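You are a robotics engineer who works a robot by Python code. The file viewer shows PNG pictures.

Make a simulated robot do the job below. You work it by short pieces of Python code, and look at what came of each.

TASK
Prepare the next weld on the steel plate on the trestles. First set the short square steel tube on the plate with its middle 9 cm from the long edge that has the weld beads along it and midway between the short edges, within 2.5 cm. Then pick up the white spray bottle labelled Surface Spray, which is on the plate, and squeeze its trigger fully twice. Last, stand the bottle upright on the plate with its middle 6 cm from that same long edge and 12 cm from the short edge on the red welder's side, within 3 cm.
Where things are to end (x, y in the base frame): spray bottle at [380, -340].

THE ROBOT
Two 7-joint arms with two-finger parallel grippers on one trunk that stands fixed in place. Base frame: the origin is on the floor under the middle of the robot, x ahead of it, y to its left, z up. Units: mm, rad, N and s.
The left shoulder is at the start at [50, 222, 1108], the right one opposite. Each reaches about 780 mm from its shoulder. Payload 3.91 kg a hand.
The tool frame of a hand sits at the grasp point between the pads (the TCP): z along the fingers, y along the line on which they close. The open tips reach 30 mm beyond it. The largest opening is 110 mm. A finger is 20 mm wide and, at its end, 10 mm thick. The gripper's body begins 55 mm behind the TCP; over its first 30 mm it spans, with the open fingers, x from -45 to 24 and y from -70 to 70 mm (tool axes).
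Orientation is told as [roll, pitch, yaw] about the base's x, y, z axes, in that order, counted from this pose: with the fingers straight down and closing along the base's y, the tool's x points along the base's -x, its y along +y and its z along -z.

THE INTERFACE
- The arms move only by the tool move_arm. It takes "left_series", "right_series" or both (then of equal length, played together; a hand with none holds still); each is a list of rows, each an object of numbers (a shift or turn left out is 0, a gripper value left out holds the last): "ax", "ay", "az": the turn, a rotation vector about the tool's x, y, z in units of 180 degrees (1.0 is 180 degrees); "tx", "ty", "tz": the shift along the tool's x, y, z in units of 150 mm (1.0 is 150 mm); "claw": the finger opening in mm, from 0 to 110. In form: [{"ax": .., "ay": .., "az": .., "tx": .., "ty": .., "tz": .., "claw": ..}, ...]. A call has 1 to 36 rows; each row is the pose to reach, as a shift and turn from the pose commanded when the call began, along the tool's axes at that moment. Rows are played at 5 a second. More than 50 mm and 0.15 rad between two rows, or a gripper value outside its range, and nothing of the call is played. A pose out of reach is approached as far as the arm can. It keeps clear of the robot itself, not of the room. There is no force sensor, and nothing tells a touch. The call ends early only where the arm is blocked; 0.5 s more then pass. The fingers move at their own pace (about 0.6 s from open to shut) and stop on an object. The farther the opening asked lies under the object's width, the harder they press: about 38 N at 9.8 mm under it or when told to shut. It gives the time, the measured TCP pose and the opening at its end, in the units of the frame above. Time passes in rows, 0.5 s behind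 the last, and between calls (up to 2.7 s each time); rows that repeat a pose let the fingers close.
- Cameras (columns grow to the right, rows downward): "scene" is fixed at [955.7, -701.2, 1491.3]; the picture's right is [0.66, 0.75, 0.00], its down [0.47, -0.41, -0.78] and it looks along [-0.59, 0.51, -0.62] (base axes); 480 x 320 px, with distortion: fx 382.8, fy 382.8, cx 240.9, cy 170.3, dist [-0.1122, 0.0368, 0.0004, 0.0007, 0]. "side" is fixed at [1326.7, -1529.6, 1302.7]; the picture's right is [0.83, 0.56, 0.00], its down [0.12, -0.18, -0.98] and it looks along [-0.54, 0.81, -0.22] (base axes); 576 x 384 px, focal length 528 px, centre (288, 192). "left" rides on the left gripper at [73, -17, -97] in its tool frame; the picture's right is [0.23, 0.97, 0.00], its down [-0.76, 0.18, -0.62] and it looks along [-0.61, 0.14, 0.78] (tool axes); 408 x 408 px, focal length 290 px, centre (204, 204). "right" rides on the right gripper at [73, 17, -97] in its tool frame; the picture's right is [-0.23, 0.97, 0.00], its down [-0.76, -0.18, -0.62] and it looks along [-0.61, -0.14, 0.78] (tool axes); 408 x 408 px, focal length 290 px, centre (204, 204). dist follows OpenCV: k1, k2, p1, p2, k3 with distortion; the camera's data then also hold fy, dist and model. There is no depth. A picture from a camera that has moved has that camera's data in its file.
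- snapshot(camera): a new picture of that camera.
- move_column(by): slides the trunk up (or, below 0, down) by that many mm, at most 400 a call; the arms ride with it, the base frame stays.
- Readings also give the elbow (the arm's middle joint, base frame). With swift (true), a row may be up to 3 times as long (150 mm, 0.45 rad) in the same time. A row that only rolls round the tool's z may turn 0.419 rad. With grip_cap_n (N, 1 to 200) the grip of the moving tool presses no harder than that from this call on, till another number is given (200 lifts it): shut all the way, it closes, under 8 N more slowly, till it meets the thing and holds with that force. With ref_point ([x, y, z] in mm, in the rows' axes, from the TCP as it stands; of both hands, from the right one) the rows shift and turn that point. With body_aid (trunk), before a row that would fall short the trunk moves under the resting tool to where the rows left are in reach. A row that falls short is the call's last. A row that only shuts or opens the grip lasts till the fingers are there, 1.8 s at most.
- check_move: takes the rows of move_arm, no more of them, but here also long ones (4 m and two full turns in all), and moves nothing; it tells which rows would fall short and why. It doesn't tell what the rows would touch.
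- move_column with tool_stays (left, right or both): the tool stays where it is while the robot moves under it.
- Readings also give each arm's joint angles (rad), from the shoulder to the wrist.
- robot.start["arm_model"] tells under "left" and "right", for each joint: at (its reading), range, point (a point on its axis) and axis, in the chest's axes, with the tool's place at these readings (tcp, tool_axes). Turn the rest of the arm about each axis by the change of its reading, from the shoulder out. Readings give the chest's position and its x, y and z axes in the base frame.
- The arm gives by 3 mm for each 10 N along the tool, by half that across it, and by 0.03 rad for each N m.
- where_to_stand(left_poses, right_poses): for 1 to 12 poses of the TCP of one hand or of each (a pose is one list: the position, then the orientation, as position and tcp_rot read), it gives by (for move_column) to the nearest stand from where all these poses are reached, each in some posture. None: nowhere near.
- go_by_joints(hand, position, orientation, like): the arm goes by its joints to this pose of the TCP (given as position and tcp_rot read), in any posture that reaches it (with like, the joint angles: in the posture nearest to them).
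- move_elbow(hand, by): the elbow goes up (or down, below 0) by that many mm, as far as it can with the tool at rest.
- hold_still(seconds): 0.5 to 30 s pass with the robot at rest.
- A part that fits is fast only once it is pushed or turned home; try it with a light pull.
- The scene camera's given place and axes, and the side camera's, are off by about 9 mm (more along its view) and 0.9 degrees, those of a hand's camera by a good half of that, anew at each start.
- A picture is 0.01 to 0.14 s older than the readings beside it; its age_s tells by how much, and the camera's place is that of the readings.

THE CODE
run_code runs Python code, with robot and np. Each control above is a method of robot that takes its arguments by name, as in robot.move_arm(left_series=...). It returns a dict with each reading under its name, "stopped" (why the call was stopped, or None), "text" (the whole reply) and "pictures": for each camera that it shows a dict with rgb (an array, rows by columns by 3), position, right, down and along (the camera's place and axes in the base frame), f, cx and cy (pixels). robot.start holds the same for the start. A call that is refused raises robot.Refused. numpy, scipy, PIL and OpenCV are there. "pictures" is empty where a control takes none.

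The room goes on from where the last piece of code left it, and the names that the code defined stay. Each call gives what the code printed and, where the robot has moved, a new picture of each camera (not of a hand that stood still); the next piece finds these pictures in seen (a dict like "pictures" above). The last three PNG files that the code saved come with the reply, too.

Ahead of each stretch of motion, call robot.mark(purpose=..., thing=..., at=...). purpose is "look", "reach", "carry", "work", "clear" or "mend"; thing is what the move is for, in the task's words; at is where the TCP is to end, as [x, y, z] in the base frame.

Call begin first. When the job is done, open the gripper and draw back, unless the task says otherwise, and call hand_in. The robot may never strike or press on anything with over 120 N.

Request:
begin()

```text
The code runs in /workdir/runs/start0.
time_s: 0.0
left_position: [341.3, 3.7, 1111.6]
left_tcp_rot: [0.0, -0.002, 0.0]
left_gripper_width: 110.3
left_joint angles: [1.99, 0.264, -1.379, 1.716, -1.117, 1.791, -1.599]
left_elbow: [316.3, 279.4, 1227.9]
right_position: [308.2, -370.8, 1093.2]
right_tcp_rot: [0.0, 0.001, 0.0]
right_gripper_width: 109.8
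right_joint angles: [0.03, 1.861, 0.421, 2.021, -1.1, 1.826, -2.573]
right_elbow: [65.4, -504.4, 1200.2]
trunk travel left (down, up): [-350.0, 132.0]
chest position: [-0.2, 0.4, 1108.0]
chest axes: [[1.0, -0.0002, 0.0], [0.0002, 1.0, 0.0], [0.0, 0.0, 1.0]]
at 0 s; pictures: scene, right, left, side
```

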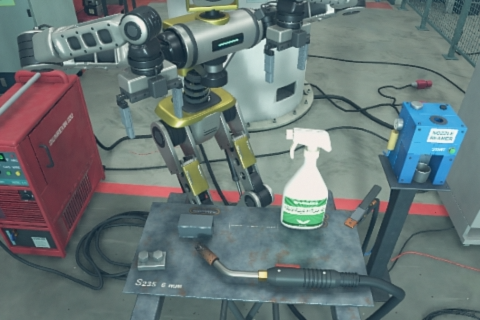

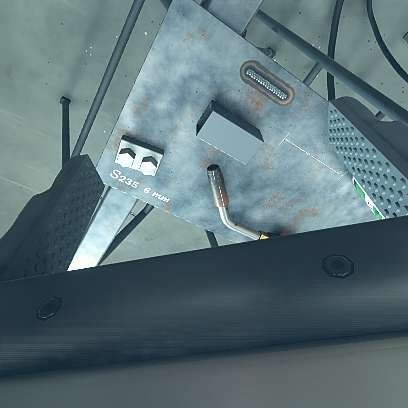

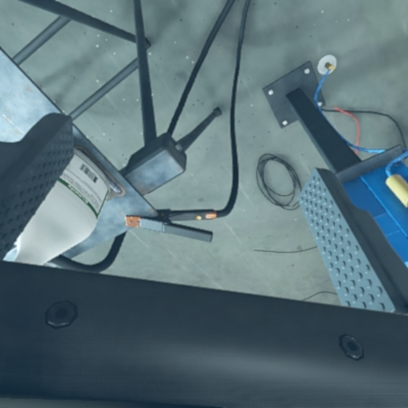

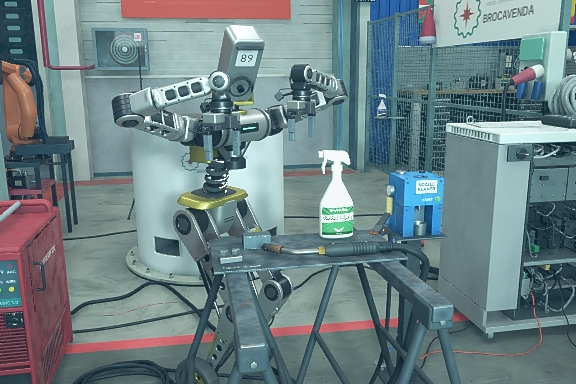

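```python
import numpy as np, cv2
from PIL import Image
S=robot.start
print(S.keys())
for k,v in S.items():
    if k not in('pictures',): print(k, v)
for c,p in S['pictures'].items():
    print(c,{k:v for k,v in p.items() if k!='rgb'})
def up(img,name,box=None,s=3):
    im=Image.fromarray(img)
    if box: im=im.crop(box)
    im=im.resize((im.width*s,im.height*s),Image.BICUBIC); im.save(name)
P0=S['pictures']
up(P0['scene']['rgb'],'a.png',(110,110,420,320),5)
up(P0['side']['rgb'],'b.png',(190,130,460,310),5)
up(P0['right']['rgb'],'c.png',None,3)
```

```text
dict_keys(['stopped', 'text', 'time_s', 'left_position', 'left_tcp_rot', 'left_gripper_width', 'left_joint angles', 'left_elbow', 'right_position', 'right_tcp_rot', 'right_gripper_width', 'right_joint angles', 'right_elbow', 'trunk travel left (down, up)', 'chest position', 'chest axes', 'pictures', 'arm_model'])
stopped None
text time_s: 0.0
left_position: [341.3, 3.7, 1111.6]
left_tcp_rot: [0.0, -0.002, 0.0]
left_gripper_width: 110.3
left_joint angles: [1.99, 0.264, -1.379, 1.716, -1.117, 1.791, -1.599]
left_elbow: [316.3, 279.4, 1227.9]
right_position: [308.2, -370.8, 1093.2]
right_tcp_rot: [0.0, 0.001, 0.0]
right_gripper_width: 109.8
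right_joint angles: [0.03, 1.861, 0.421, 2.021, -1.1, 1.826, -2.573]
right_elbow: [65.4, -504.4, 1200.2]
trunk travel left (down, up): [-350.0, 132.0]
chest position: [-0.2, 0.4, 1108.0]
chest axes: [[1.0, -0.0002, 0.0], [0.0002, 1.0, 0.0], [0.0, 0.0, 1.0]]
time_s 0.0
left_position [341.3, 3.7, 1111.6]
left_tcp_rot [0.0, -0.002, 0.0]
left_gripper_width 110.3
left_joint angles [1.99, 0.264, -1.379, 1.716, -1.117, 1.791, -1.599]
left_elbow [316.3, 279.4, 1227.9]
right_position [308.2, -370.8, 1093.2]
right_tcp_rot [0.0, 0.001, 0.0]
right_gripper_width 109.8
right_joint angles [0.03, 1.861, 0.421, 2.021, -1.1, 1.826, -2.573]
right_elbow [65.4, -504.4, 1200.2]
trunk travel left (down, up) [-350.0, 132.0]
chest position [-0.2, 0.4, 1108.0]
chest axes [[1.0, -0.0002, 0.0], [0.0002, 1.0, 0.0], [0.0, 0.0, 1.0]]
arm_model {'left': {'at': [1.9895, 0.26285, -1.37933, 1.71496, -1.11631, 1.79053, -1.59872], 'range': [[-1.15192, 2.96706], [-0.40143, 2.56563], [-2.56563, 2.56563], [0.03491, 2.51327], [-2.86234, 2.86234], [-2.00713, 2.00713], [-3.00197, 3.00197]], 'point': [[50.0, 157.8, 0.0], [50.0, 222.2, 0.0], [128.8, 245.4, 35.1], [315.7, 280.6, 122.4], [336.1, 193.1, 151.1], [341.5, 2.1, 193.8], [341.5, 2.1, 138.8]], 'axis': [[0.0, -1.0, 0.0], [-0.4066, 0.0, 0.9136], [-0.8822, -0.2598, -0.3927], [0.4444, -0.1837, -0.8768], [-0.0274, 0.9755, -0.2182], [0.9996, 0.0281, 0.0001], [-0.0001, 0.0002, 1.0]], 'slides': [False, False, False, False, False, False, False], 'tcp': [341.5, 2.0, 3.8], 'tool_axes': [[-1.0, -0.0002, -0.0001], [-0.0002, 1.0, -0.0002], [0.0001, -0.0002, -1.0]]}, 'right': {'at': [0.03002, 1.86087, 0.4201, 2.02057, -1.09956, 1.82544, -2.57314], 'range': [[-1.15192, 2.96706], [-0.40143, 2.56563], [-2.56563, 2.56563], [0.03491, 2.51327], [-2.86234, 2.86234], [-2.00713, 2.00713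], [-3.00197, 3.00197]], 'point': [[50.0, -157.8, 0.0], [50.0, -222.2, 0.0], [49.2, -307.8, 25.5], [65.5, -505.1, 93.4], [148.2, -473.2, 125.5], [307.9, -371.1, 174.9], [307.9, -371.1, 119.9]], 'axis': [[0.0, -1.0, 0.0], [-0.9995, 0.0, -0.0301], [-0.0086, -0.9582, 0.2859], [-0.434, 0.2611, 0.8623], [0.815, 0.5217, 0.2522], [-0.5392, 0.8422, 0.0002], [0.0002, 0.0003, -1.0]], 'slides': [False, False, False, False, False, False, False], 'tcp': [307.9, -371.0, -15.1], 'tool_axes': [[-1.0, -0.001, -0.0002], [-0.001, 1.0, 0.0003], [0.0002, 0.0003, -1.0]]}}
scene {'position': array([ 955.7, -701.2, 1491.3]), 'right': array([0.6578, 0.7532, 0.    ]), 'down': array([ 0.4698, -0.4103, -0.7817]), 'along': array([-0.5888,  0.5142, -0.6237]), 'f': 382.8, 'cx': 240.9, 'cy': 170.3, 'fy': 382.8, 'dist': array([-0.1122,  0.0368,  0.0004,  0.0007,  0.    ]), 'model': 'radial', 'age_s': 0.041}
right {'position': array([ 233.5, -352.5, 1190.4]), 'right': array([ 2.263e-01,  9.741e-01, -1.000e-04]), 'down': array([ 0.7607, -0.1766,  0.6246]), 'along': array([ 0.6084, -0.1414, -0.7809]), 'f': 290.2, 'cx': 204.0, 'cy': 204.0, 'age_s': 0.054}
left {'position': array([ 268.8,  -14.9, 1207. ]), 'right': array([-2.272e-01,  9.739e-01,  8.000e-04]), 'down': array([0.7608, 0.177 , 0.6243]), 'along': array([ 0.6079,  0.1424, -0.7811]), 'f': 290.2, 'cx': 204.0, 'cy': 204.0, 'age_s': 0.047}
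side {'position': array([ 1326.7, -1529.6,  1302.7]), 'right': array([0.8317, 0.5552, 0.    ]), 'down': array([ 0.1216, -0.1821, -0.9757]), 'along': array([-0.5417,  0.8115, -0.219 ]), 'f': 527.5, 'cx': 288.0, 'cy': 192.0, 'age_s': 0.037}
at 0 s; pictures: a.png, b.png, c.png
```

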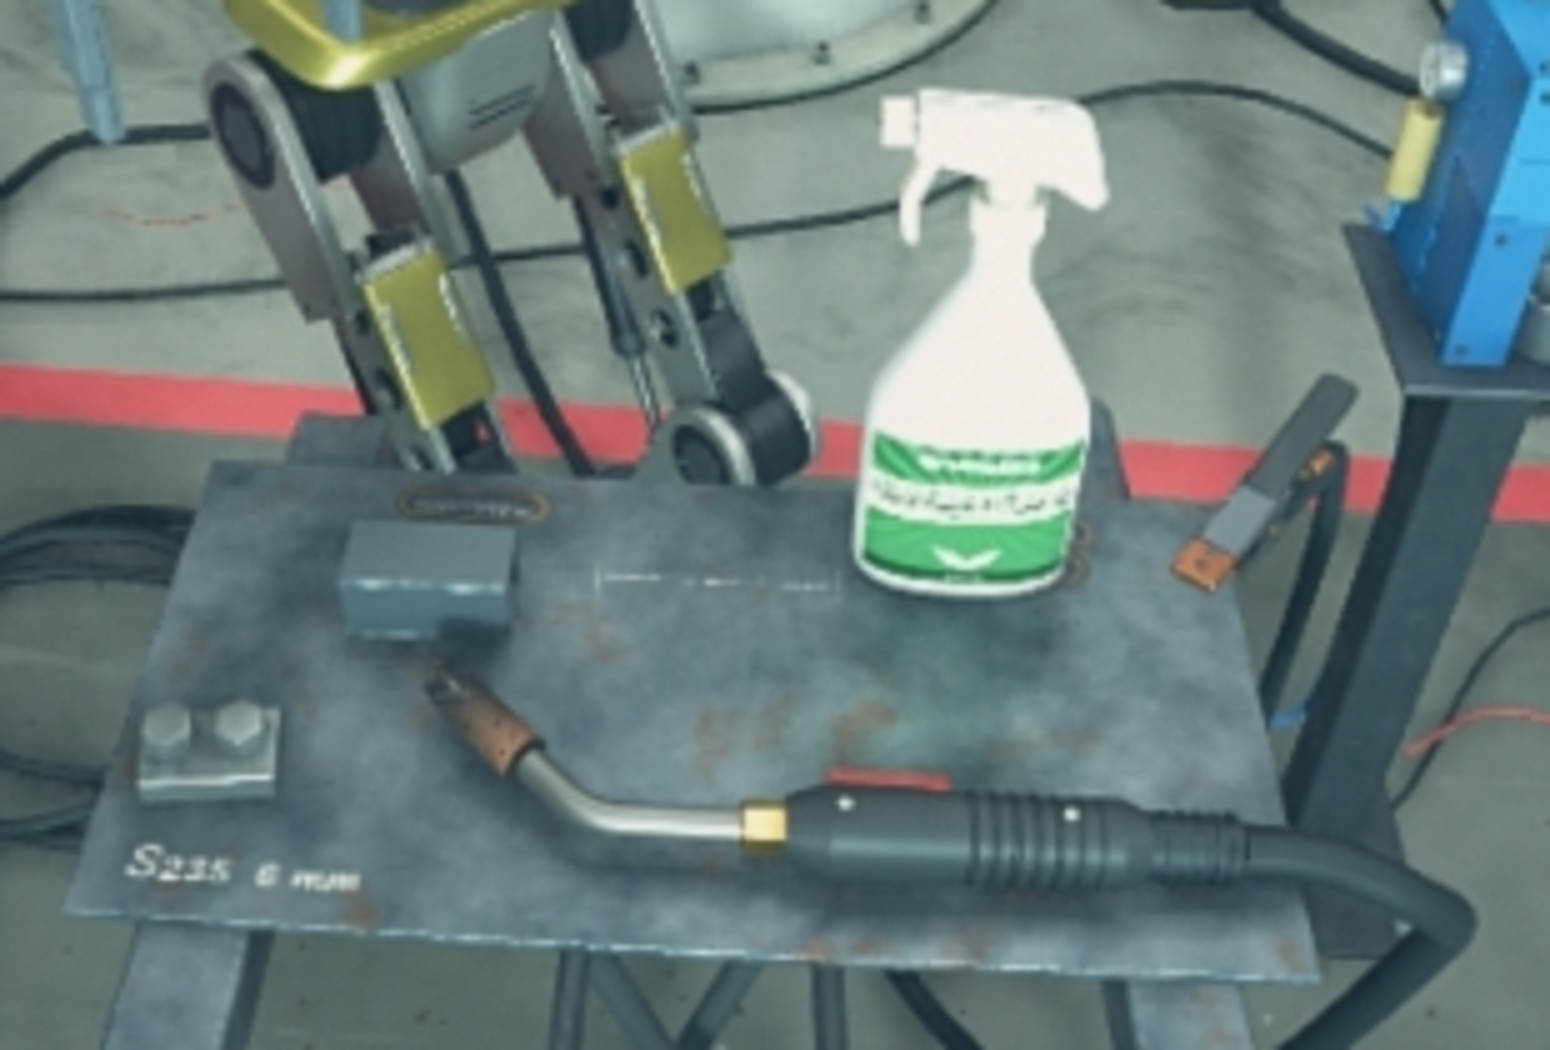

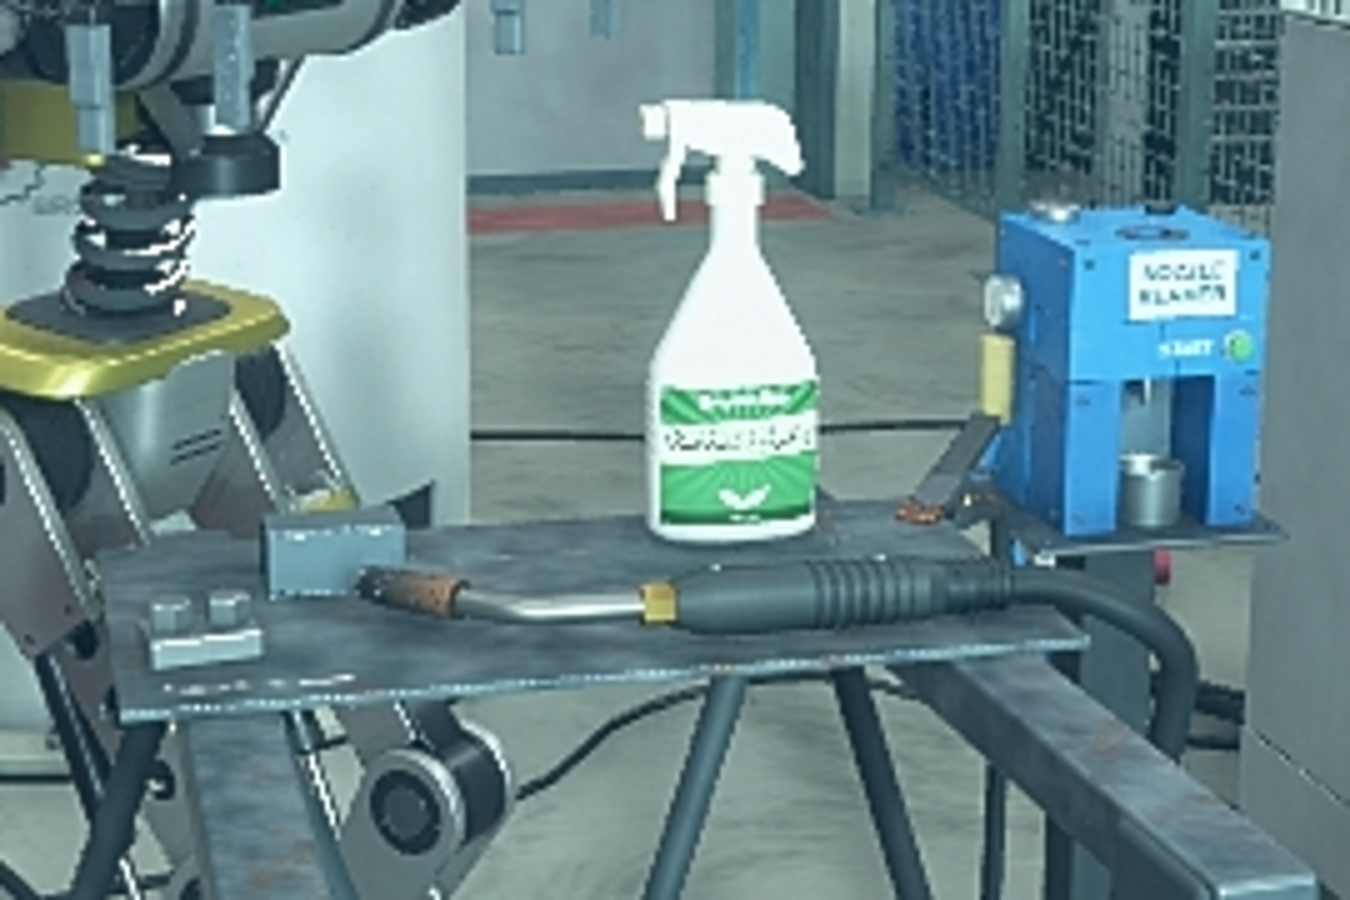

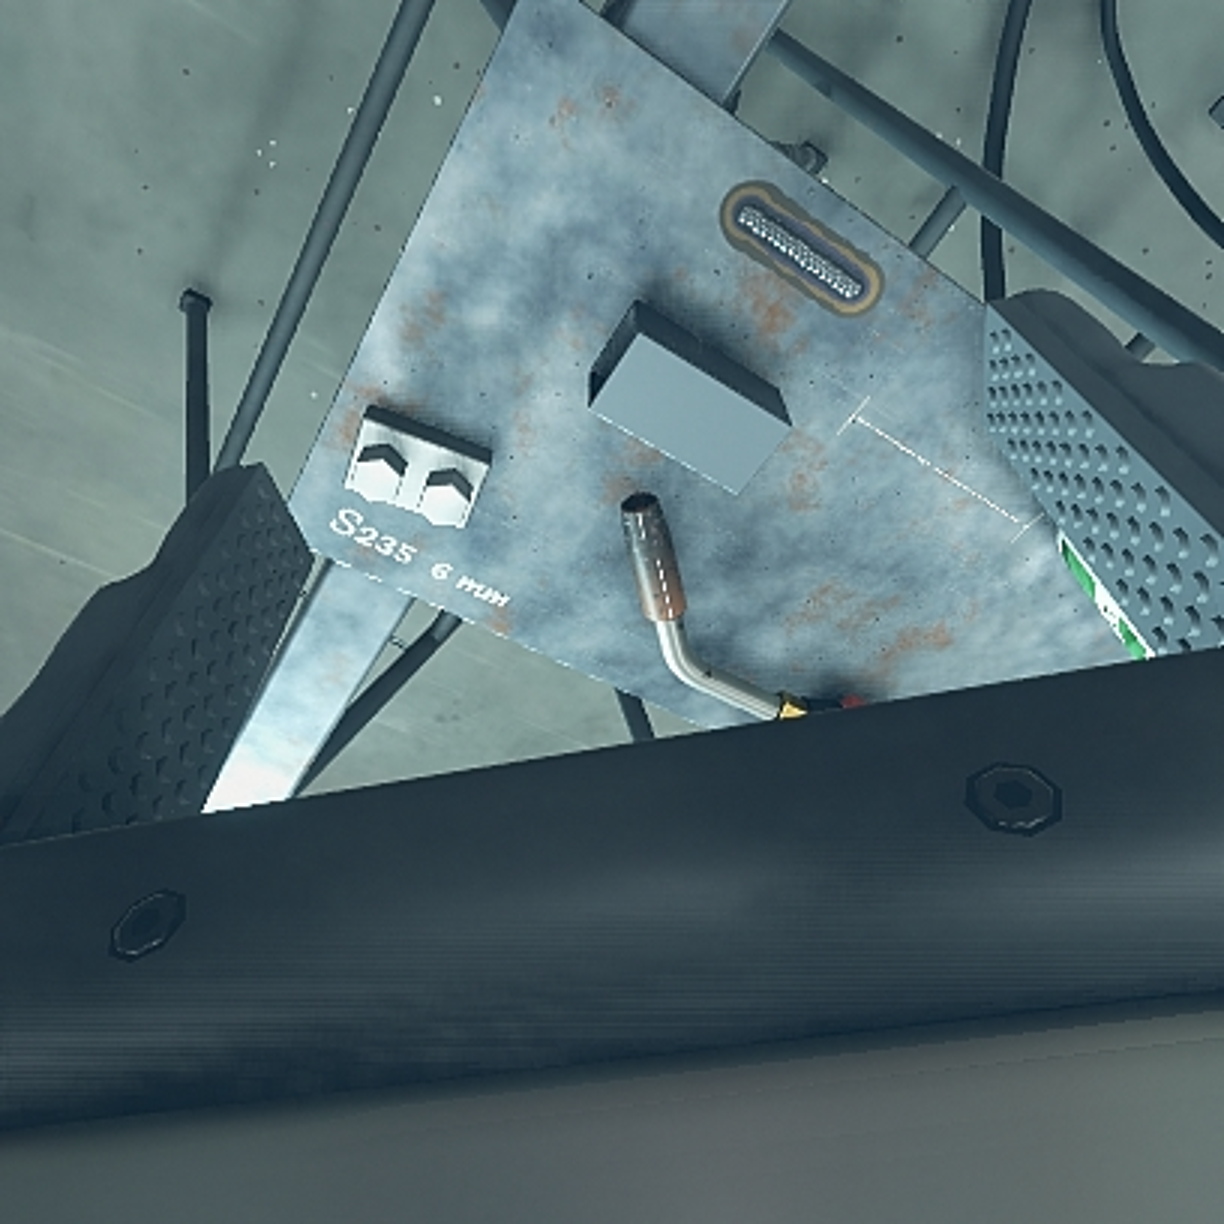

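```python
def ray(p,u,v):
    f=p['f']; fy=p.get('fy',f)
    x=(u-p['cx'])/f; y=(v-p['cy'])/fy
    if 'dist' in p:
        K=np.array([[f,0,p['cx']],[0,fy,p['cy']],[0,0,1]])
        x,y=cv2.undistortPoints(np.array([[[u,v]]],float),K,np.array(p['dist'])).ravel()
    d=x*np.array(p['right'])+y*np.array(p['down'])+np.array(p['along'])
    return np.array(p['position'],float),d/np.linalg.norm(d)
def proj(p,X):
    X=np.array(X,float)-p['position']
    z=X@p['along']; x=X@p['right']/z; y=X@p['down']/z
    if 'dist' in p:
        k1,k2,p1,p2,k3=p['dist']; r2=x*x+y*y
        c=1+k1*r2+k2*r2*r2+k3*r2**3
        x,y=x*c+2*p1*x*y+p2*(r2+2*x*x), y*c+p1*(r2+2*y*y)+2*p2*x*y
    return np.stack([p['cx']+p['f']*x,p['cy']+p.get('fy',p['f'])*y],-1)
def tri(obs):
    A=np.zeros((3,3));b=np.zeros(3)
    for p,u,v in obs:
        o,d=ray(p,u,v);M=np.eye(3)-np.outer(d,d);A+=M;b+=M@o
    X=np.linalg.solve(A,b)
    return X.round(1),[ (proj(p,X)-[u,v]).round(1) for p,u,v in obs]
def onz(p,u,v,z):
    o,d=ray(p,u,v); return (o+d*(z-o[2])/d[2]).round(1)
sc=lambda x,y:(P0['scene'],110+x/5-.5,110+y/5-.5)
sd=lambda x,y:(P0['side'],190+x/5-.5,130+y/5-.5)
rt=lambda x,y:(P0['right'],x/3-.5,y/3-.5)
F={'A':[sc(212,462),sd(100,550)],'B':[sc(66,910),sd(121,714)],'C':[sc(1320,977),sd(1088,640)],
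'tube_top_farL':[sc(341,580),sd(270,533),rt(589,408)],
'tube_top_farR':[sc(512,587),sd(404,526),rt(737,493)],
'tube_top_nearL':[sc(352,520),sd(262,515),rt(638,333)],
'tube_top_nearR':[sc(517,526),sd(395,508),rt(793,426)],
'chalkL':[sc(598,577),rt(854,417)],'chalkR':[sc(838,587),rt(1028,526)],
'bolt1':[sc(165,720),sd(170,603),rt(379,478)],'bolt2':[sc(240,718),sd(229,598),rt(445,503)],
'nozzle':[sc(883,120),sd(641,121)],'trigtip':[sc(912,243),sd(669,220)],'headback':[sc(1103,205),sd(800,172)],
'brass':[sc(765,825),sd(659,603),rt(793,710)],
'S':[sc(145,860),rt(345,522)],
}
for k,o in F.items(): print(k,*tri(o))
up(P0['left']['rgb'],'c.png',None,3)
up(P0['scene']['rgb'],'a.png',(270,118,350,238),10)
up(P0['side']['rgb'],'b.png',(305,140,375,245),12)
```

```text
A [ 282.6 -404.   821.3] [array([2.9, 2.1]), array([-2.6, -1.6])]
B [ 464.7 -587.9  813.8] [array([2.6, 1.7]), array([-2.2, -1.2])]
C [ 828.4 -221.5  813.4] [array([6.3, 2.2]), array([-4.8, -0. ])]
tube_top_farL [ 401.3 -400.1  840.8] [array([ 4. , -1.7]), array([-5. ,  1.9]), array([1.9, 5.9])]
tube_top_farR [ 457.5 -343.4  840.1] [array([ 3.8, -1.2]), array([-4.4,  1.8]), array([1.2, 4.6])]
tube_top_nearL [ 373.  -373.   840.7] [array([ 4.5, -1.6]), array([-5.1,  1.6]), array([1.2, 6.1])]
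tube_top_nearR [ 428.8 -315.3  839.8] [array([ 4.7, -1.2]), array([-4.8,  1.6]), array([0.4, 4.8])]
chalkL [ 444.1 -286.5  796.6] [array([ 2. , -1.2]), array([-4. , -0.8])]
chalkR [ 527.  -201.5  798.3] [array([ 2.1, -1.8]), array([-4.4, -1.1])]
bolt1 [ 416.1 -504.9  833.5] [array([ 3.9, -1. ]), array([-5.1,  1.2]), array([2.6, 4.9])]
bolt2 [ 436.3 -479.4  832.8] [array([ 3.8, -0.8]), array([-5.1,  1.2]), array([2.6, 4.7])]
nozzle [ 545.  -215.6 1077.3] [array([3.5, 1.9]), array([-2.5, -0.9])]
trigtip [ 557.  -203.6 1017.8] [array([3.7, 1.8]), array([-2.7, -0.9])]
headback [ 614.5 -153.5 1044.4] [array([4.8, 2. ]), array([-3.4, -0.7])]
brass [ 623.7 -334.2  821.6] [array([ 5.9, -1.5]), array([-4.7,  2.1]), array([-0.9,  2.9])]
S [ 445.8 -548.7  798.4] [array([ 0.1, -0. ]), array([-0.2, -0. ])]
at 0 s; pictures: c.png, a.png, b.png
```

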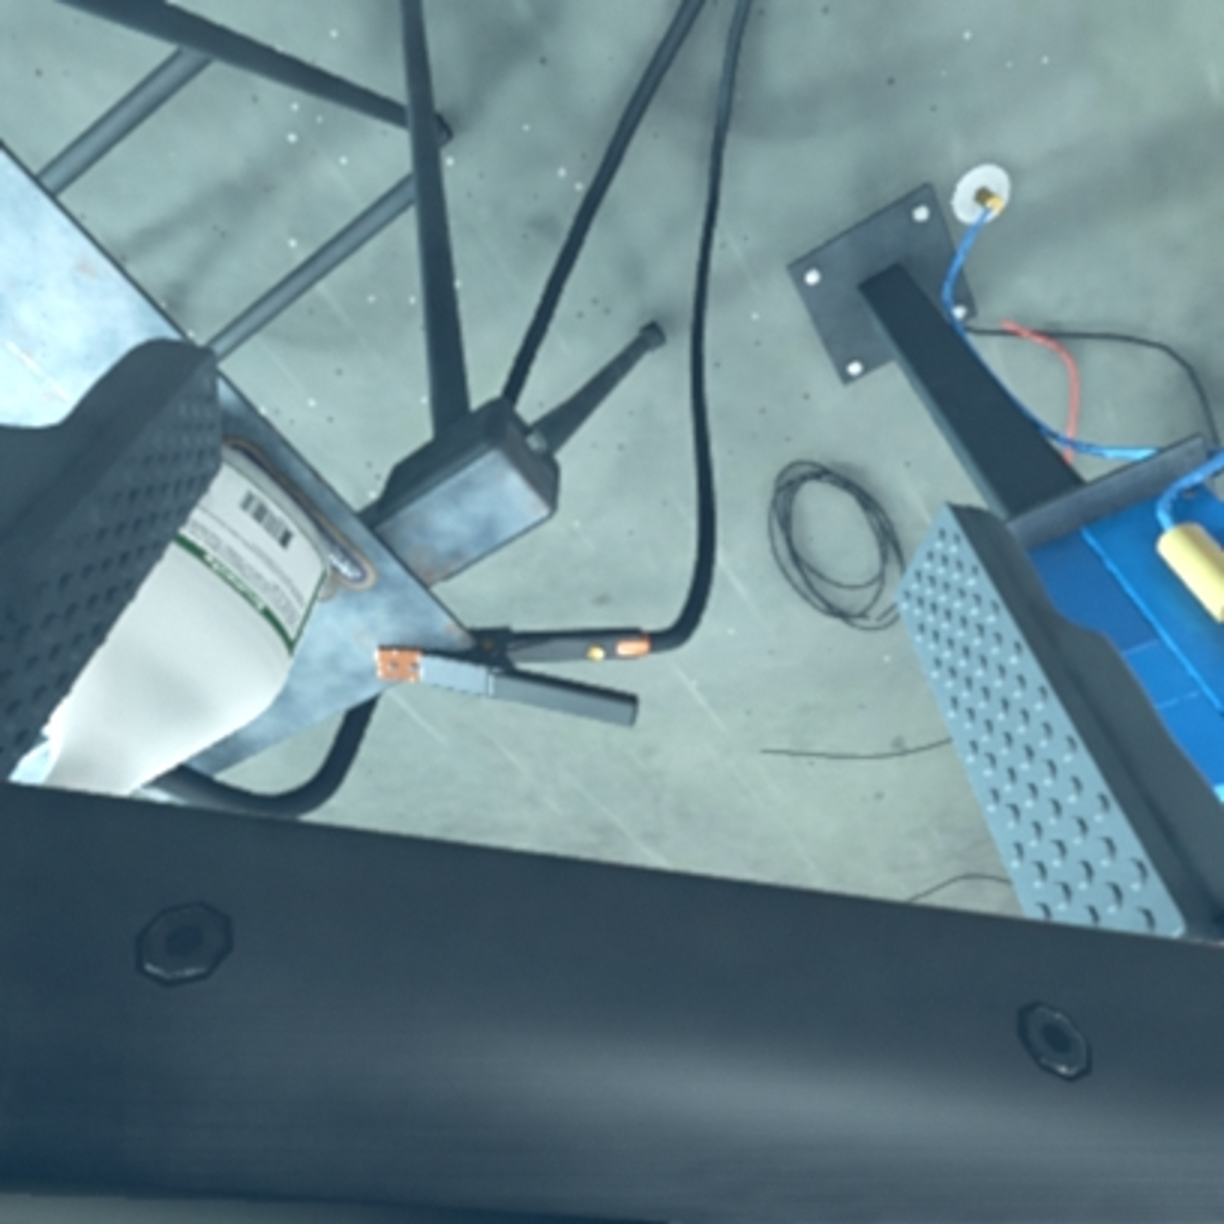

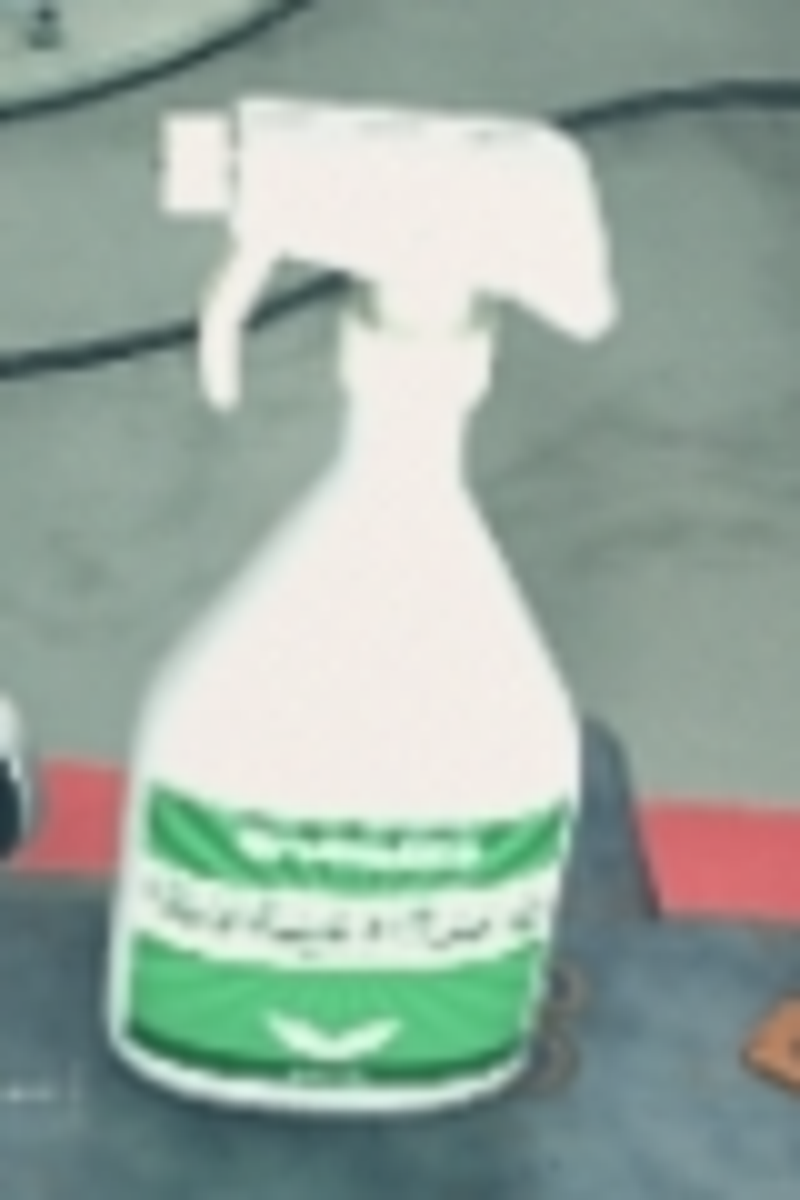

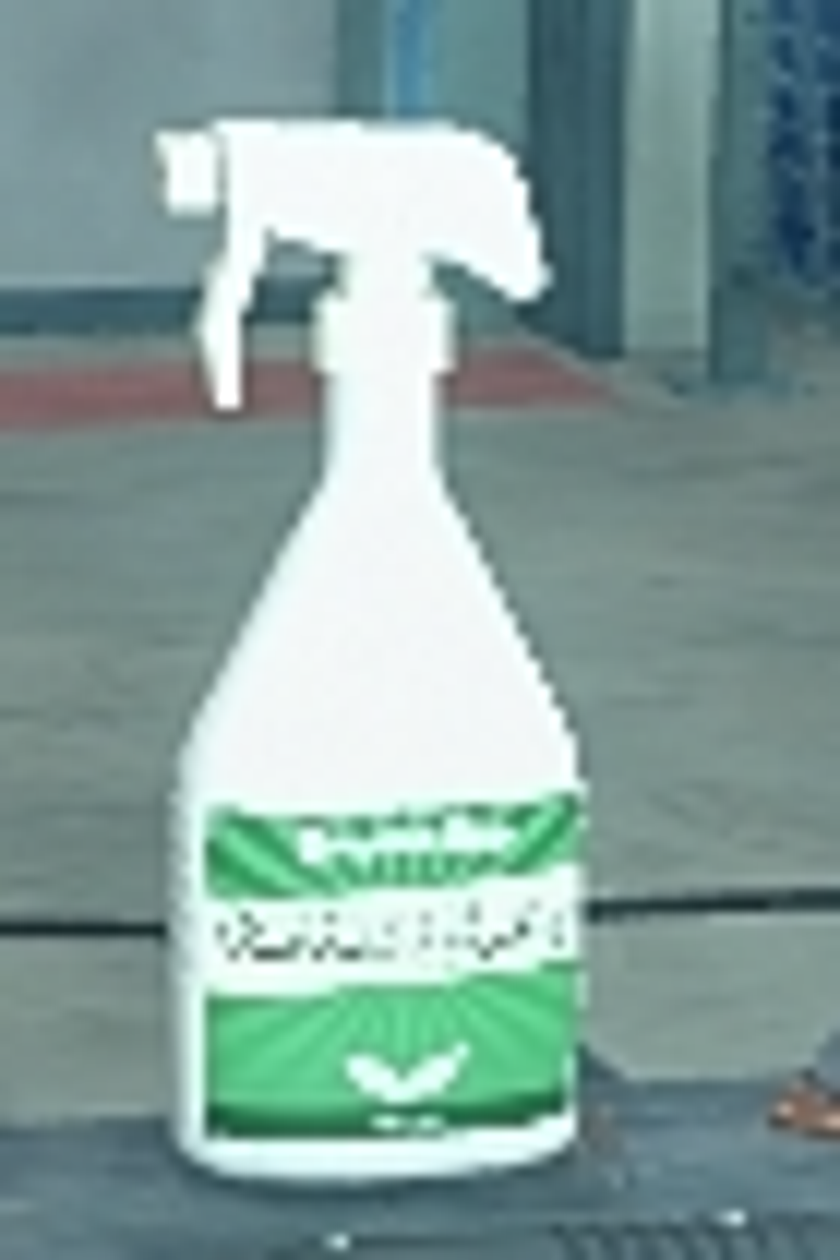

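```python
def mark(p,pts,name,box,s):
    im=Image.fromarray(p['rgb']).crop(box); im=np.array(im.resize((im.width*s,im.height*s),Image.BICUBIC))
    for X in pts:
        u,v=proj(p,X); c=(int(round((u+.5-box[0])*s)),int(round((v+.5-box[1])*s)))
        cv2.drawMarker(im,c,(255,0,0),cv2.MARKER_CROSS,10,1)
    Image.fromarray(im).save(name)
tips=[[308.2,-370.8-60,1063.2],[308.2,-370.8+60,1063.2],[341.3,3.7-60,1081.6],[341.3,3.7+60,1081.6]]
mark(P0['scene'],tips,'a.png',(105,30,325,150),7)
mark(P0['side'],tips,'b.png',(190,85,340,175),10)
for t in tips: print(proj(P0['scene'],t),proj(P0['side'],t))
```

```text
[133.96854798 131.57823675] [204.41214118 160.17013774]
[181.7837722 112.1402331] [231.57959092 154.88066428]
[273.58450175  77.0254479 ] [287.53088627 140.85054564]
[305.31518351  64.65144271] [306.29705036 137.35967357]
at 0 s; pictures: a.png, b.png
```

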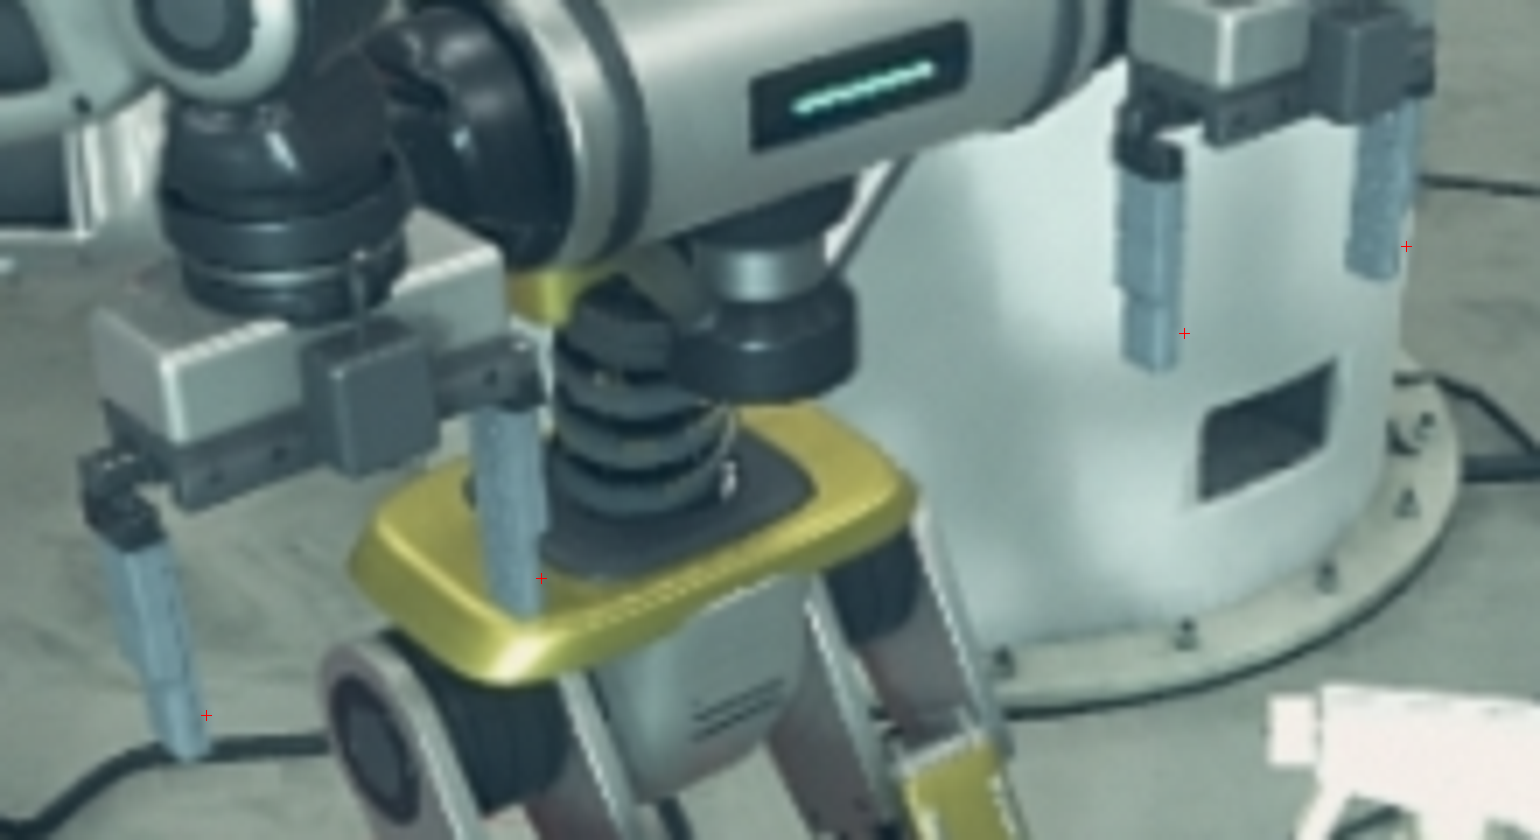

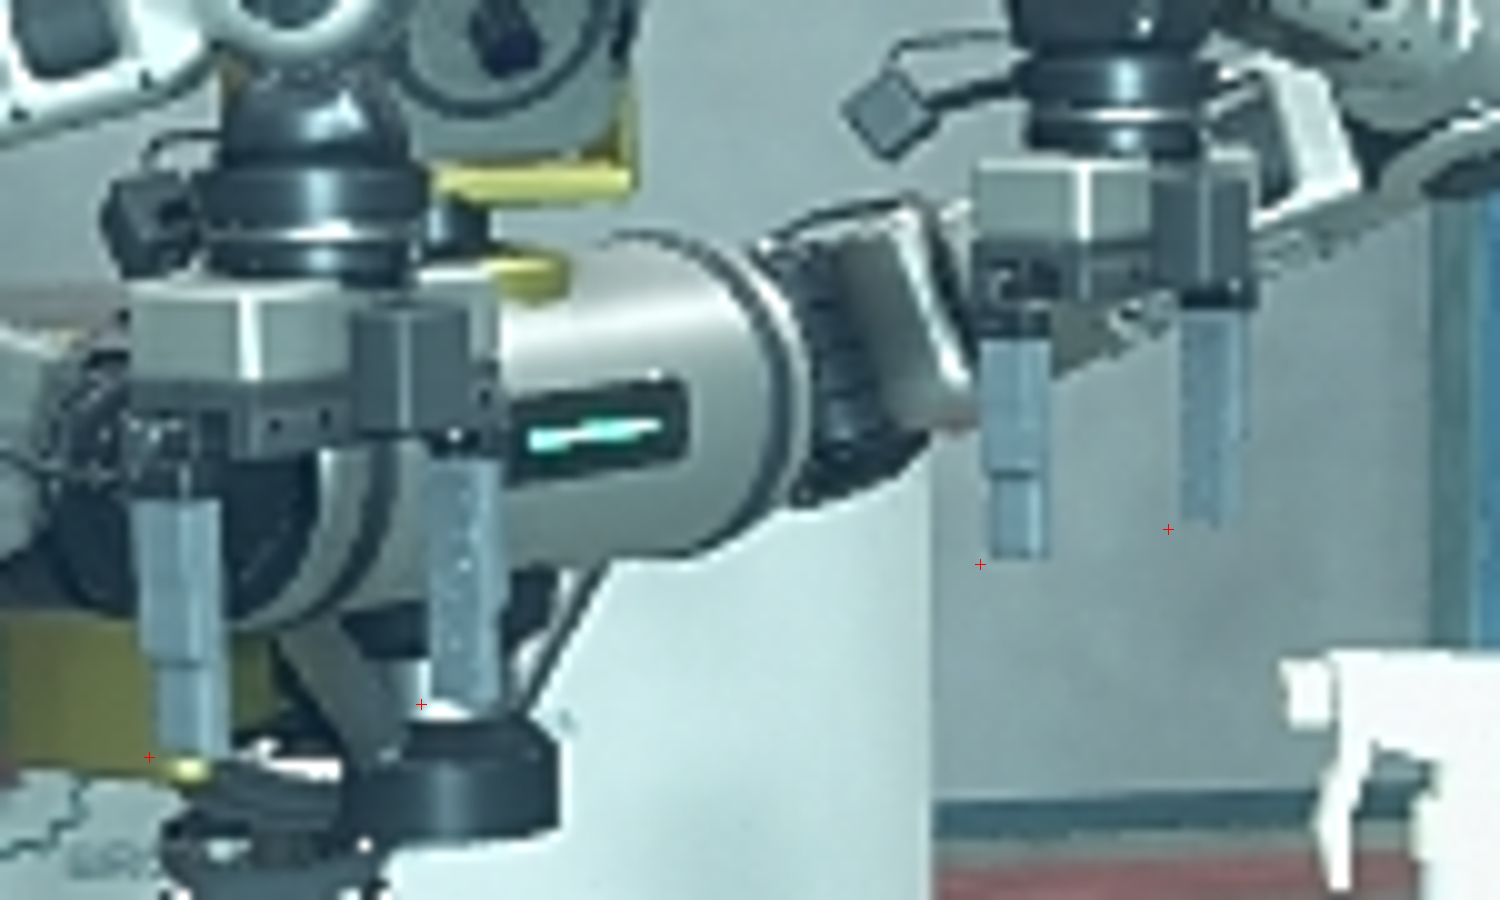

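```python
from scipy.optimize import least_squares
from scipy.spatial.transform import Rotation as Ro
CAMS=['scene','side','right','left']
for c in CAMS: P0[c]['name']=c
def corr(p,e):
    R=np.array([p['right'],p['down'],p['along']]).T
    u,_,vt=np.linalg.svd(R); R=u@vt
    q=dict(p); q['position']=np.array(p['position'])+R@e[:3]
    R2=R@Ro.from_rotvec(e[3:6]).as_matrix()
    q['right'],q['down'],q['along']=R2.T
    return q
E={c:np.zeros(6) for c in CAMS}
def C(p): return corr(p,E[p['name']])
def ob(p,box,s): return lambda x,y:(p,box[0]+x/s-.5,box[1]+y/s-.5)
a=ob(P0['scene'],(105,30),7); b=ob(P0['side'],(190,85),10); lf=ob(P0['left'],(0,0),3)
KN=[(tips[0],a(186,748)),(tips[1],a(518,607)),(tips[2],a(1150,362)),(tips[3],a(1373,271)),
(tips[0],b(192,757)),(tips[1],b(466,703)),(tips[2],b(1019,557)),(tips[3],b(1208,524))]
F['clampcu']=[sc(1200,562),sd(919,512),lf(398,664)]
F['clampend']=[sc(1340,380),lf(634,708)]
F['beadL']=[sc(412,503),rt(738,211)]
F['beadR']=[sc(535,510),rt(860,294)]
ZG={'plate':['A','B','C','chalkL','chalkR','S','beadL','beadR'],'tubetop':['tube_top_farL','tube_top_farR','tube_top_nearL','tube_top_nearR']}
def bundle(verbose=True,extra=None):
    names=list(F); X0=np.array([tri([(C(p),u,v) for p,u,v in F[k]])[0] if len(F[k])>1 else onz(C(F[k][0][0]),*F[k][0][1:],800) for k in names])
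    zg=list(ZG)
    x0=np.r_[np.concatenate([E[c] for c in CAMS]),X0.ravel(),[X0[names.index(ZG[g][0]),2] for g in zg]]
    def res(x):
        e={c:x[6*i:6*i+6] for i,c in enumerate(CAMS)}
        X=dict(zip(names,x[24:24+3*len(names)].reshape(-1,3))); z=dict(zip(zg,x[24+3*len(names):]))
        r=[]; cache={}
        def cc(p):
            if id(p) not in cache: cache[id(p)]=corr(p,e[p['name']])
            return cache[id(p)]
        for k in names:
            for p,u,v in F[k]: r+=list((proj(cc(p),X[k])-[u,v])/0.6)
        for Xk,(p,u,v) in KN: r+=list((proj(cc(p),Xk)-[u,v])/0.6)
        for g in zg:
            for k in ZG[g]: r.append((X[k][2]-z[g])/0.5)
        for c in CAMS:
            s=1 if c in('scene','side') else .55
            r+=list(e[c][:3]/(np.array([5,5,8])*s))+list(e[c][3:]/(0.009*s))
        if extra: r+=list(extra(X,z))
        return np.array(r)
    o=least_squares(res,x0,loss='soft_l1',f_scale=2,x_scale='jac')
    x=o.x
    for i,c in enumerate(CAMS): E[c]=x[6*i:6*i+6]
    X=dict(zip(names,x[24:24+3*len(names)].reshape(-1,3)))
    if verbose:
        for c in CAMS: print(c,E[c][:3].round(1),np.degrees(E[c][3:]).round(2))
        for k in names: print(k,X[k].round(1),[(proj(C(p),X[k])-[u,v]).round(1).tolist() for p,u,v in F[k]])
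        print([(proj(C(p),Xk)-[u,v]).round(1).tolist() for Xk,(p,u,v) in KN]); print(dict(zip(zg,x[24+3*len(names):])))
    return X
X=bundle()
for a_,b_ in [('A','B'),('B','C'),('chalkL','chalkR'),('tube_top_farL','tube_top_farR'),('tube_top_farL','tube_top_nearL')]:
    d=X[b_]-X[a_]; print(a_,b_,np.linalg.norm(d),np.degrees(np.arctan2(d[1],d[0])))
```

```text
scene [ 1.4 -6.5 -9.2] [0.08 0.51 0.14]
side [-2.3  0.6  0.8] [-0.04 -0.45  0.53]
right [1.3 3.4 8.5] [-0.21 -0.06  0.22]
left [ 2.4  1.3 -0.7] [-0.13  0.24  0.03]
A [ 251.5 -385.6  805.6] [[0.4, 0.1], [-0.5, 0.2]]
B [ 448.  -581.7  805.5] [[-0.4, -0.1], [0.5, -0.1]]
C [ 821.1 -210.1  805.5] [[-0.0, 0.1], [-0.0, -0.4]]
tube_top_farL [ 398.8 -400.1  844.2] [[-0.1, -0.3], [-0.3, 0.5], [0.1, 0.2]]
tube_top_farR [ 454.8 -344.6  844.2] [[-0.9, 0.1], [-0.1, 0.1], [0.5, 0.2]]
tube_top_nearL [ 371.5 -373.2  844.4] [[0.5, 0.1], [-0.3, 0.2], [-0.1, -0.1]]
tube_top_nearR [ 426.9 -316.8  844.2] [[-0.0, 0.3], [-0.4, -0.2], [0.2, 0.1]]
chalkL [ 449.6 -284.5  805.5] [[0.3, -0.1], [-0.2, -0.1]]
chalkR [ 532.9 -200.1  805.5] [[0.1, -0.2], [-0.1, 0.0]]
bolt1 [ 413.2 -503.7  836.4] [[0.6, 0.1], [-0.1, -0.1], [-0.3, -0.1]]
bolt2 [ 433.2 -478.6  836. ] [[0.1, 0.2], [-0.3, -0.2], [0.1, -0.0]]
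nozzle [ 519.6 -183.7 1065.7] [[-0.2, -0.1], [0.2, 0.1]]
trigtip [ 534.2 -174.4 1005.3] [[-0.2, -0.1], [0.3, 0.1]]
headback [ 593.4 -121.4 1032.3] [[0.0, 0.0], [-0.1, -0.0]]
brass [ 620.6 -334.6  823.9] [[0.7, -0.6], [-0.2, 0.4], [-0.5, 0.0]]
S [ 448.6 -543.3  805.6] [[-0.4, 0.3], [0.3, -0.1]]
clampcu [647.2 -57.2 811. ] [[0.3, 0.3], [-0.2, -0.4], [0.0, -0.2]]
clampend [627.8  86.8 836.4] [[-0.4, 0.3], [0.2, 0.3]]
beadL [ 346.1 -324.7  805.6] [[-0.2, 0.2], [0.1, -0.0]]
beadR [ 391.6 -278.3  805.5] [[0.2, -0.2], [-0.1, 0.0]]
[[-0.2, -0.5], [-0.3, 0.1], [0.3, -0.2], [-0.1, 0.3], [0.4, 0.2], [0.1, 0.0], [0.5, 0.1], [0.3, -0.3]]
{'plate': np.float64(805.5392321486278), 'tubetop': np.float64(844.257275730672)}
A B 277.5649305756899 -44.93338594607537
B C 526.5442967462833 44.887721392984005
chalkL chalkR 118.56434191112126 45.33666203176834
tube_top_farL tube_top_farR 78.89163455426798 44.719128170118985
tube_top_farL tube_top_nearL 38.314175588180646 135.4526552371617
at 0 s; pictures: none, as the robot has not moved
```

```python
U=np.array([1,1,0])/2**.5; V=np.array([1,-1,0])/2**.5; Z=np.array([0,0,1.])
uv=lambda X:np.array([X@U,X@V,X[2]]).round(1)
W=lambda u,v,z:u*U+v*V+z*Z
def T(obs): return tri([(C(p),u,v) for p,u,v in obs])
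a=ob(P0['scene'],(270,118),10); b=ob(P0['side'],(305,140),12)
for k,o in {'torchtip':[sc(435,680),sd(368,582),rt(639,503)],'collar':[a(416,358),b(384,335)],'neck':[a(404,450),b(382,470)],
   'nozzlec':[a(195,163),b(190,172)],'trigtip':[a(222,405),b(229,406)],'back':[a(600,325),b(535,290)],'topfront':[a(243,112),b(222,124)],'logo':[a(333,1050),b(405,1090)]}.items():
    x,r=T(o); print(k,x,uv(x),r)
for k in X: print(k,uv(X[k]))
# plate edges on the plane
for nm,o in {'near':[rt(585,3),rt(800,165),rt(980,300),lf(3,145),lf(180,335),lf(440,605),lf(470,635)],'left':[rt(518,3),rt(400,265),rt(292,495)],'far':[rt(330,560),rt(720,724)],'right':[lf(378,695),lf(215,770),sc(1240,600),sc(1280,800)]}.items():
    print(nm,[uv(onz(C(p),u,v,805.)).tolist() for p,u,v in o])
print('bottle base',[uv(onz(C(p),u,v,808.)).tolist() for p,u,v in [a(115,1050),a(200,1092),a(330,1110),a(450,1103),a(520,1075),b(180,1150),b(350,1180),b(575,1140)]])
R0=np.diag([-1.,1,-1])
def Rof(rpy): return Ro.from_euler('xyz',rpy).as_matrix()@R0
def rpyof(R): return Ro.from_matrix(R@R0).as_euler('xyz')
def Rd(yaw,pitch=0): return Rof([0,np.radians(pitch),np.radians(yaw)])
print(Rd(45,-20).round(2))
```

```text
torchtip [ 462.5 -392.3  823.9] [ 49.6 604.4 823.9] [array([ 0.6, -0.5]), array([-0.4,  0.4]), array([-0.3,  0.6])]
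collar [ 564.9 -149.4 1023.1] [ 293.8  505.1 1023.1] [array([-0.2, -0.1]), array([0.2, 0. ])]
neck [ 555.7 -134.7  985.2] [297.7 488.2 985.2] [array([0.1, 0.1]), array([-0.1, -0. ])]
nozzlec [ 525.1 -179.7 1065.6] [ 244.2  498.4 1065.6] [array([0.2, 0.1]), array([-0.1, -0. ])]
trigtip [ 534.8 -175.4 1006.3] [ 254.1  502.2 1006.3] [array([-0.1, -0. ]), array([0.1, 0. ])]
back [ 592.  -121.7 1032.9] [ 332.6  504.7 1032.9] [array([0.1, 0. ]), array([-0.1, -0. ])]
topfront [ 529.5 -171.4 1076.9] [ 253.2  495.6 1076.9] [array([0.1, 0.1]), array([-0.1, -0. ])]
logo [ 579.9 -162.4  831. ] [295.2 524.9 831. ] [array([-0.1, -0. ]), array([0.1, 0. ])]
A [-94.8 450.5 805.6]
B [-94.5 728.1 805.5]
C [432.  729.1 805.5]
tube_top_farL [ -0.9 564.9 844.2]
tube_top_farR [ 78.  565.3 844.2]
tube_top_nearL [ -1.2 526.6 844.4]
tube_top_nearR [ 77.9 525.9 844.2]
chalkL [116.8 519.  805.5]
chalkR [235.3 518.3 805.5]
bolt1 [-64.  648.4 836.4]
bolt2 [-32.1 644.8 836. ]
nozzle [ 237.5  497.3 1065.7]
trigtip [ 254.4  501.  1005.3]
headback [ 333.7  505.4 1032.3]
brass [202.2 675.4 823.9]
S [-66.9 701.4 805.6]
clampcu [417.2 498.1 811. ]
clampend [505.3 382.6 836.4]
beadL [ 15.1 474.3 805.6]
beadR [ 80.2 473.7 805.5]
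near [[-73.6, 447.1, 805.0], [25.9, 447.7, 805.0], [126.8, 448.2, 805.0], [112.6, 451.4, 805.0], [206.2, 452.7, 805.0], [398.2, 451.2, 805.0], [425.9, 450.4, 805.0]]
left [[-94.0, 459.8, 805.0], [-94.0, 567.1, 805.0], [-95.9, 701.0, 805.0]]
far [[-65.4, 729.5, 805.0], [186.5, 721.8, 805.0]]
right [[434.7, 531.3, 805.0], [429.9, 675.1, 805.0], [434.7, 516.5, 805.0], [432.0, 638.3, 805.0]]
bottle base [[244.7, 505.8, 808.0], [265.4, 518.9, 808.0], [297.2, 523.2, 808.0], [327.1, 519.2, 808.0], [345.4, 508.8, 808.0], [244.7, 490.2, 808.0], [280.8, 524.7, 808.0], [347.0, 504.7, 808.0]]
[[-0.66 -0.71  0.24]
 [-0.66  0.71  0.24]
 [-0.34 -0.   -0.94]]
at 0 s; pictures: none, as the robot has not moved
```

```python
from scipy.interpolate import CubicSpline, PchipInterpolator
from scipy.spatial.transform import Slerp
cmd={h:(np.array(S[h+'_position'],float),Rof(S[h+'_tcp_rot'])) for h in('left','right')}
claw={'left':110.,'right':110.}
def torows(h,poses):
    p0,Rr=cmd[h]; rows=[]
    for p,R,c in poses:
        t=Rr.T@(p-p0)/150; a=Ro.from_matrix(Rr.T@R).as_rotvec()/np.pi
        r=dict(tx=t[0],ty=t[1],tz=t[2],ax=a[0],ay=a[1],az=a[2]); r={k:float(v) for k,v in r.items()}
        if c is not None: r['claw']=float(np.clip(c,0,110))
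        rows.append(r)
    return rows
def path(h,wps,n=None,vmax=40,wmax=.125,start=None,ease=.75):
    """wps: list of (pos,R,claw); smooth path with eased ends"""
    p0,Rr=cmd[h] if start is None else start[:2]; c0=claw[h] if start is None else start[2]
    ps=[p0]+[np.array(w[0],float) for w in wps]; Rs=[Rr]+[w[1] for w in wps]
    cs=[c0]
    for w in wps: cs.append(cs[-1] if w[2] is None else w[2])
    d=[max(np.linalg.norm(ps[i+1]-ps[i])/vmax,np.linalg.norm(Ro.from_matrix(Rs[i].T@Rs[i+1]).as_rotvec())/wmax,1e-3) for i in range(len(wps))]
    s=np.r_[0,np.cumsum(d)]
    B=np.array([U,V,Z])
    fp=PchipInterpolator(s,np.array(ps)@B.T); fr=PchipInterpolator(s,np.array([Ro.from_matrix(Rr.T@R).as_rotvec() for R in Rs])); fc=PchipInterpolator(s,cs)
    auto=n is None
    if auto: n=max(2,int(np.ceil(s[-1]*1.25)))
    while True:
        t=np.arange(1,n+1)/n; t=(1-ease)*t+ease*(t*t*(3-2*t)); ss=t*s[-1]
        out=[(fp(x)@B,Rr@Ro.from_rotvec(fr(x)).as_matrix(),float(fc(x))) for x in ss]
        q=[(p0,Rr,0)]+out
        mp=max(np.linalg.norm(q[i+1][0]-q[i][0]) for i in range(n)); mr=max(np.linalg.norm(Ro.from_matrix(q[i][1].T@q[i+1][1]).as_rotvec()) for i in range(n))
        if (mp<=min(48,vmax*1.2) and mr<=.145) or not auto: return out
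        n+=1
last=None
def go(left=None,right=None,**kw):
    global last
    if left and right:
        n=max(len(left),len(right)); left=left+[left[-1]]*(n-len(left)); right=right+[right[-1]]*(n-len(right))
    args={}
    if left: args['left_series']=torows('left',left)
    if right: args['right_series']=torows('right',right)
    r=robot.move_arm(**args,**kw); last=r
    for h,ps in(('left',left),('right',right)):
        if ps:
            cmd[h]=(ps[-1][0],ps[-1][1])
            if ps[-1][2] is not None: claw[h]=ps[-1][2]
            print(h,'err',(np.array(r[h+'_position'])-cmd[h][0]).round(1),np.degrees(Ro.from_matrix(Rof(r[h+'_tcp_rot'])@cmd[h][1].T).as_rotvec()).round(1))
    print(r['text']); return r
def chk(h,poses): 
    r=robot.check_move(**{h+'_series':torows(h,poses)}); print(r['text'])
Rt=Rd(45,-20)
g=W(32.5,545.6,843); pre=g-Rt[:,2]*85
chk('right',[(pre,Rt,62),(g,Rt,62),(g+60*Z,Rt,62),(W(165,539,880),Rt,62),(W(165,539,843),Rt,62),(W(130,539,950),Rt,62),(W(150,520,1140),Rd(45),62),(W(295,500,1140),Rd(45),62),(W(295,500,1070),Rd(45),62),(W(285,500,1120),Rd(65),62),(W(27,514,1120),Rd(45),62),(W(27,514,1070),Rd(45),62)])
def Rside(yaw,down=0): return Rd(yaw,-90+down)
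for yaw in(-45,-25):
    R=Rside(yaw); c=W(272,500,1060)
    print(R.round(2)); chk('left',[(c-R[:,2]*120,R,90),(c,R,90)])
```

```text
right hand would fall short: row 1, 2, 3, 4, 5, 6, 7, 8, 9, 10, 11, 12 (row 1: joint 7 at its end (1 is at the shoulder); short by 92.0 mm and 0.419 rad; another posture of the arm reaches the last pose; with body_aid the robot looks for a place from which the rows are in reach)
[[-0.    0.71  0.71]
 [ 0.    0.71 -0.71]
 [-1.    0.   -0.  ]]
left hand would fall short: row 1, 2 (row 1: joint 5 at its end (1 is at the shoulder); short by 23.0 mm and 0.262 rad; another posture of the arm reaches the last pose; with body_aid the robot looks for a place from which the rows are in reach)
[[-0.    0.42  0.91]
 [ 0.    0.91 -0.42]
 [-1.    0.   -0.  ]]
every row is in reach
at 0 s; pictures: scene, side
```

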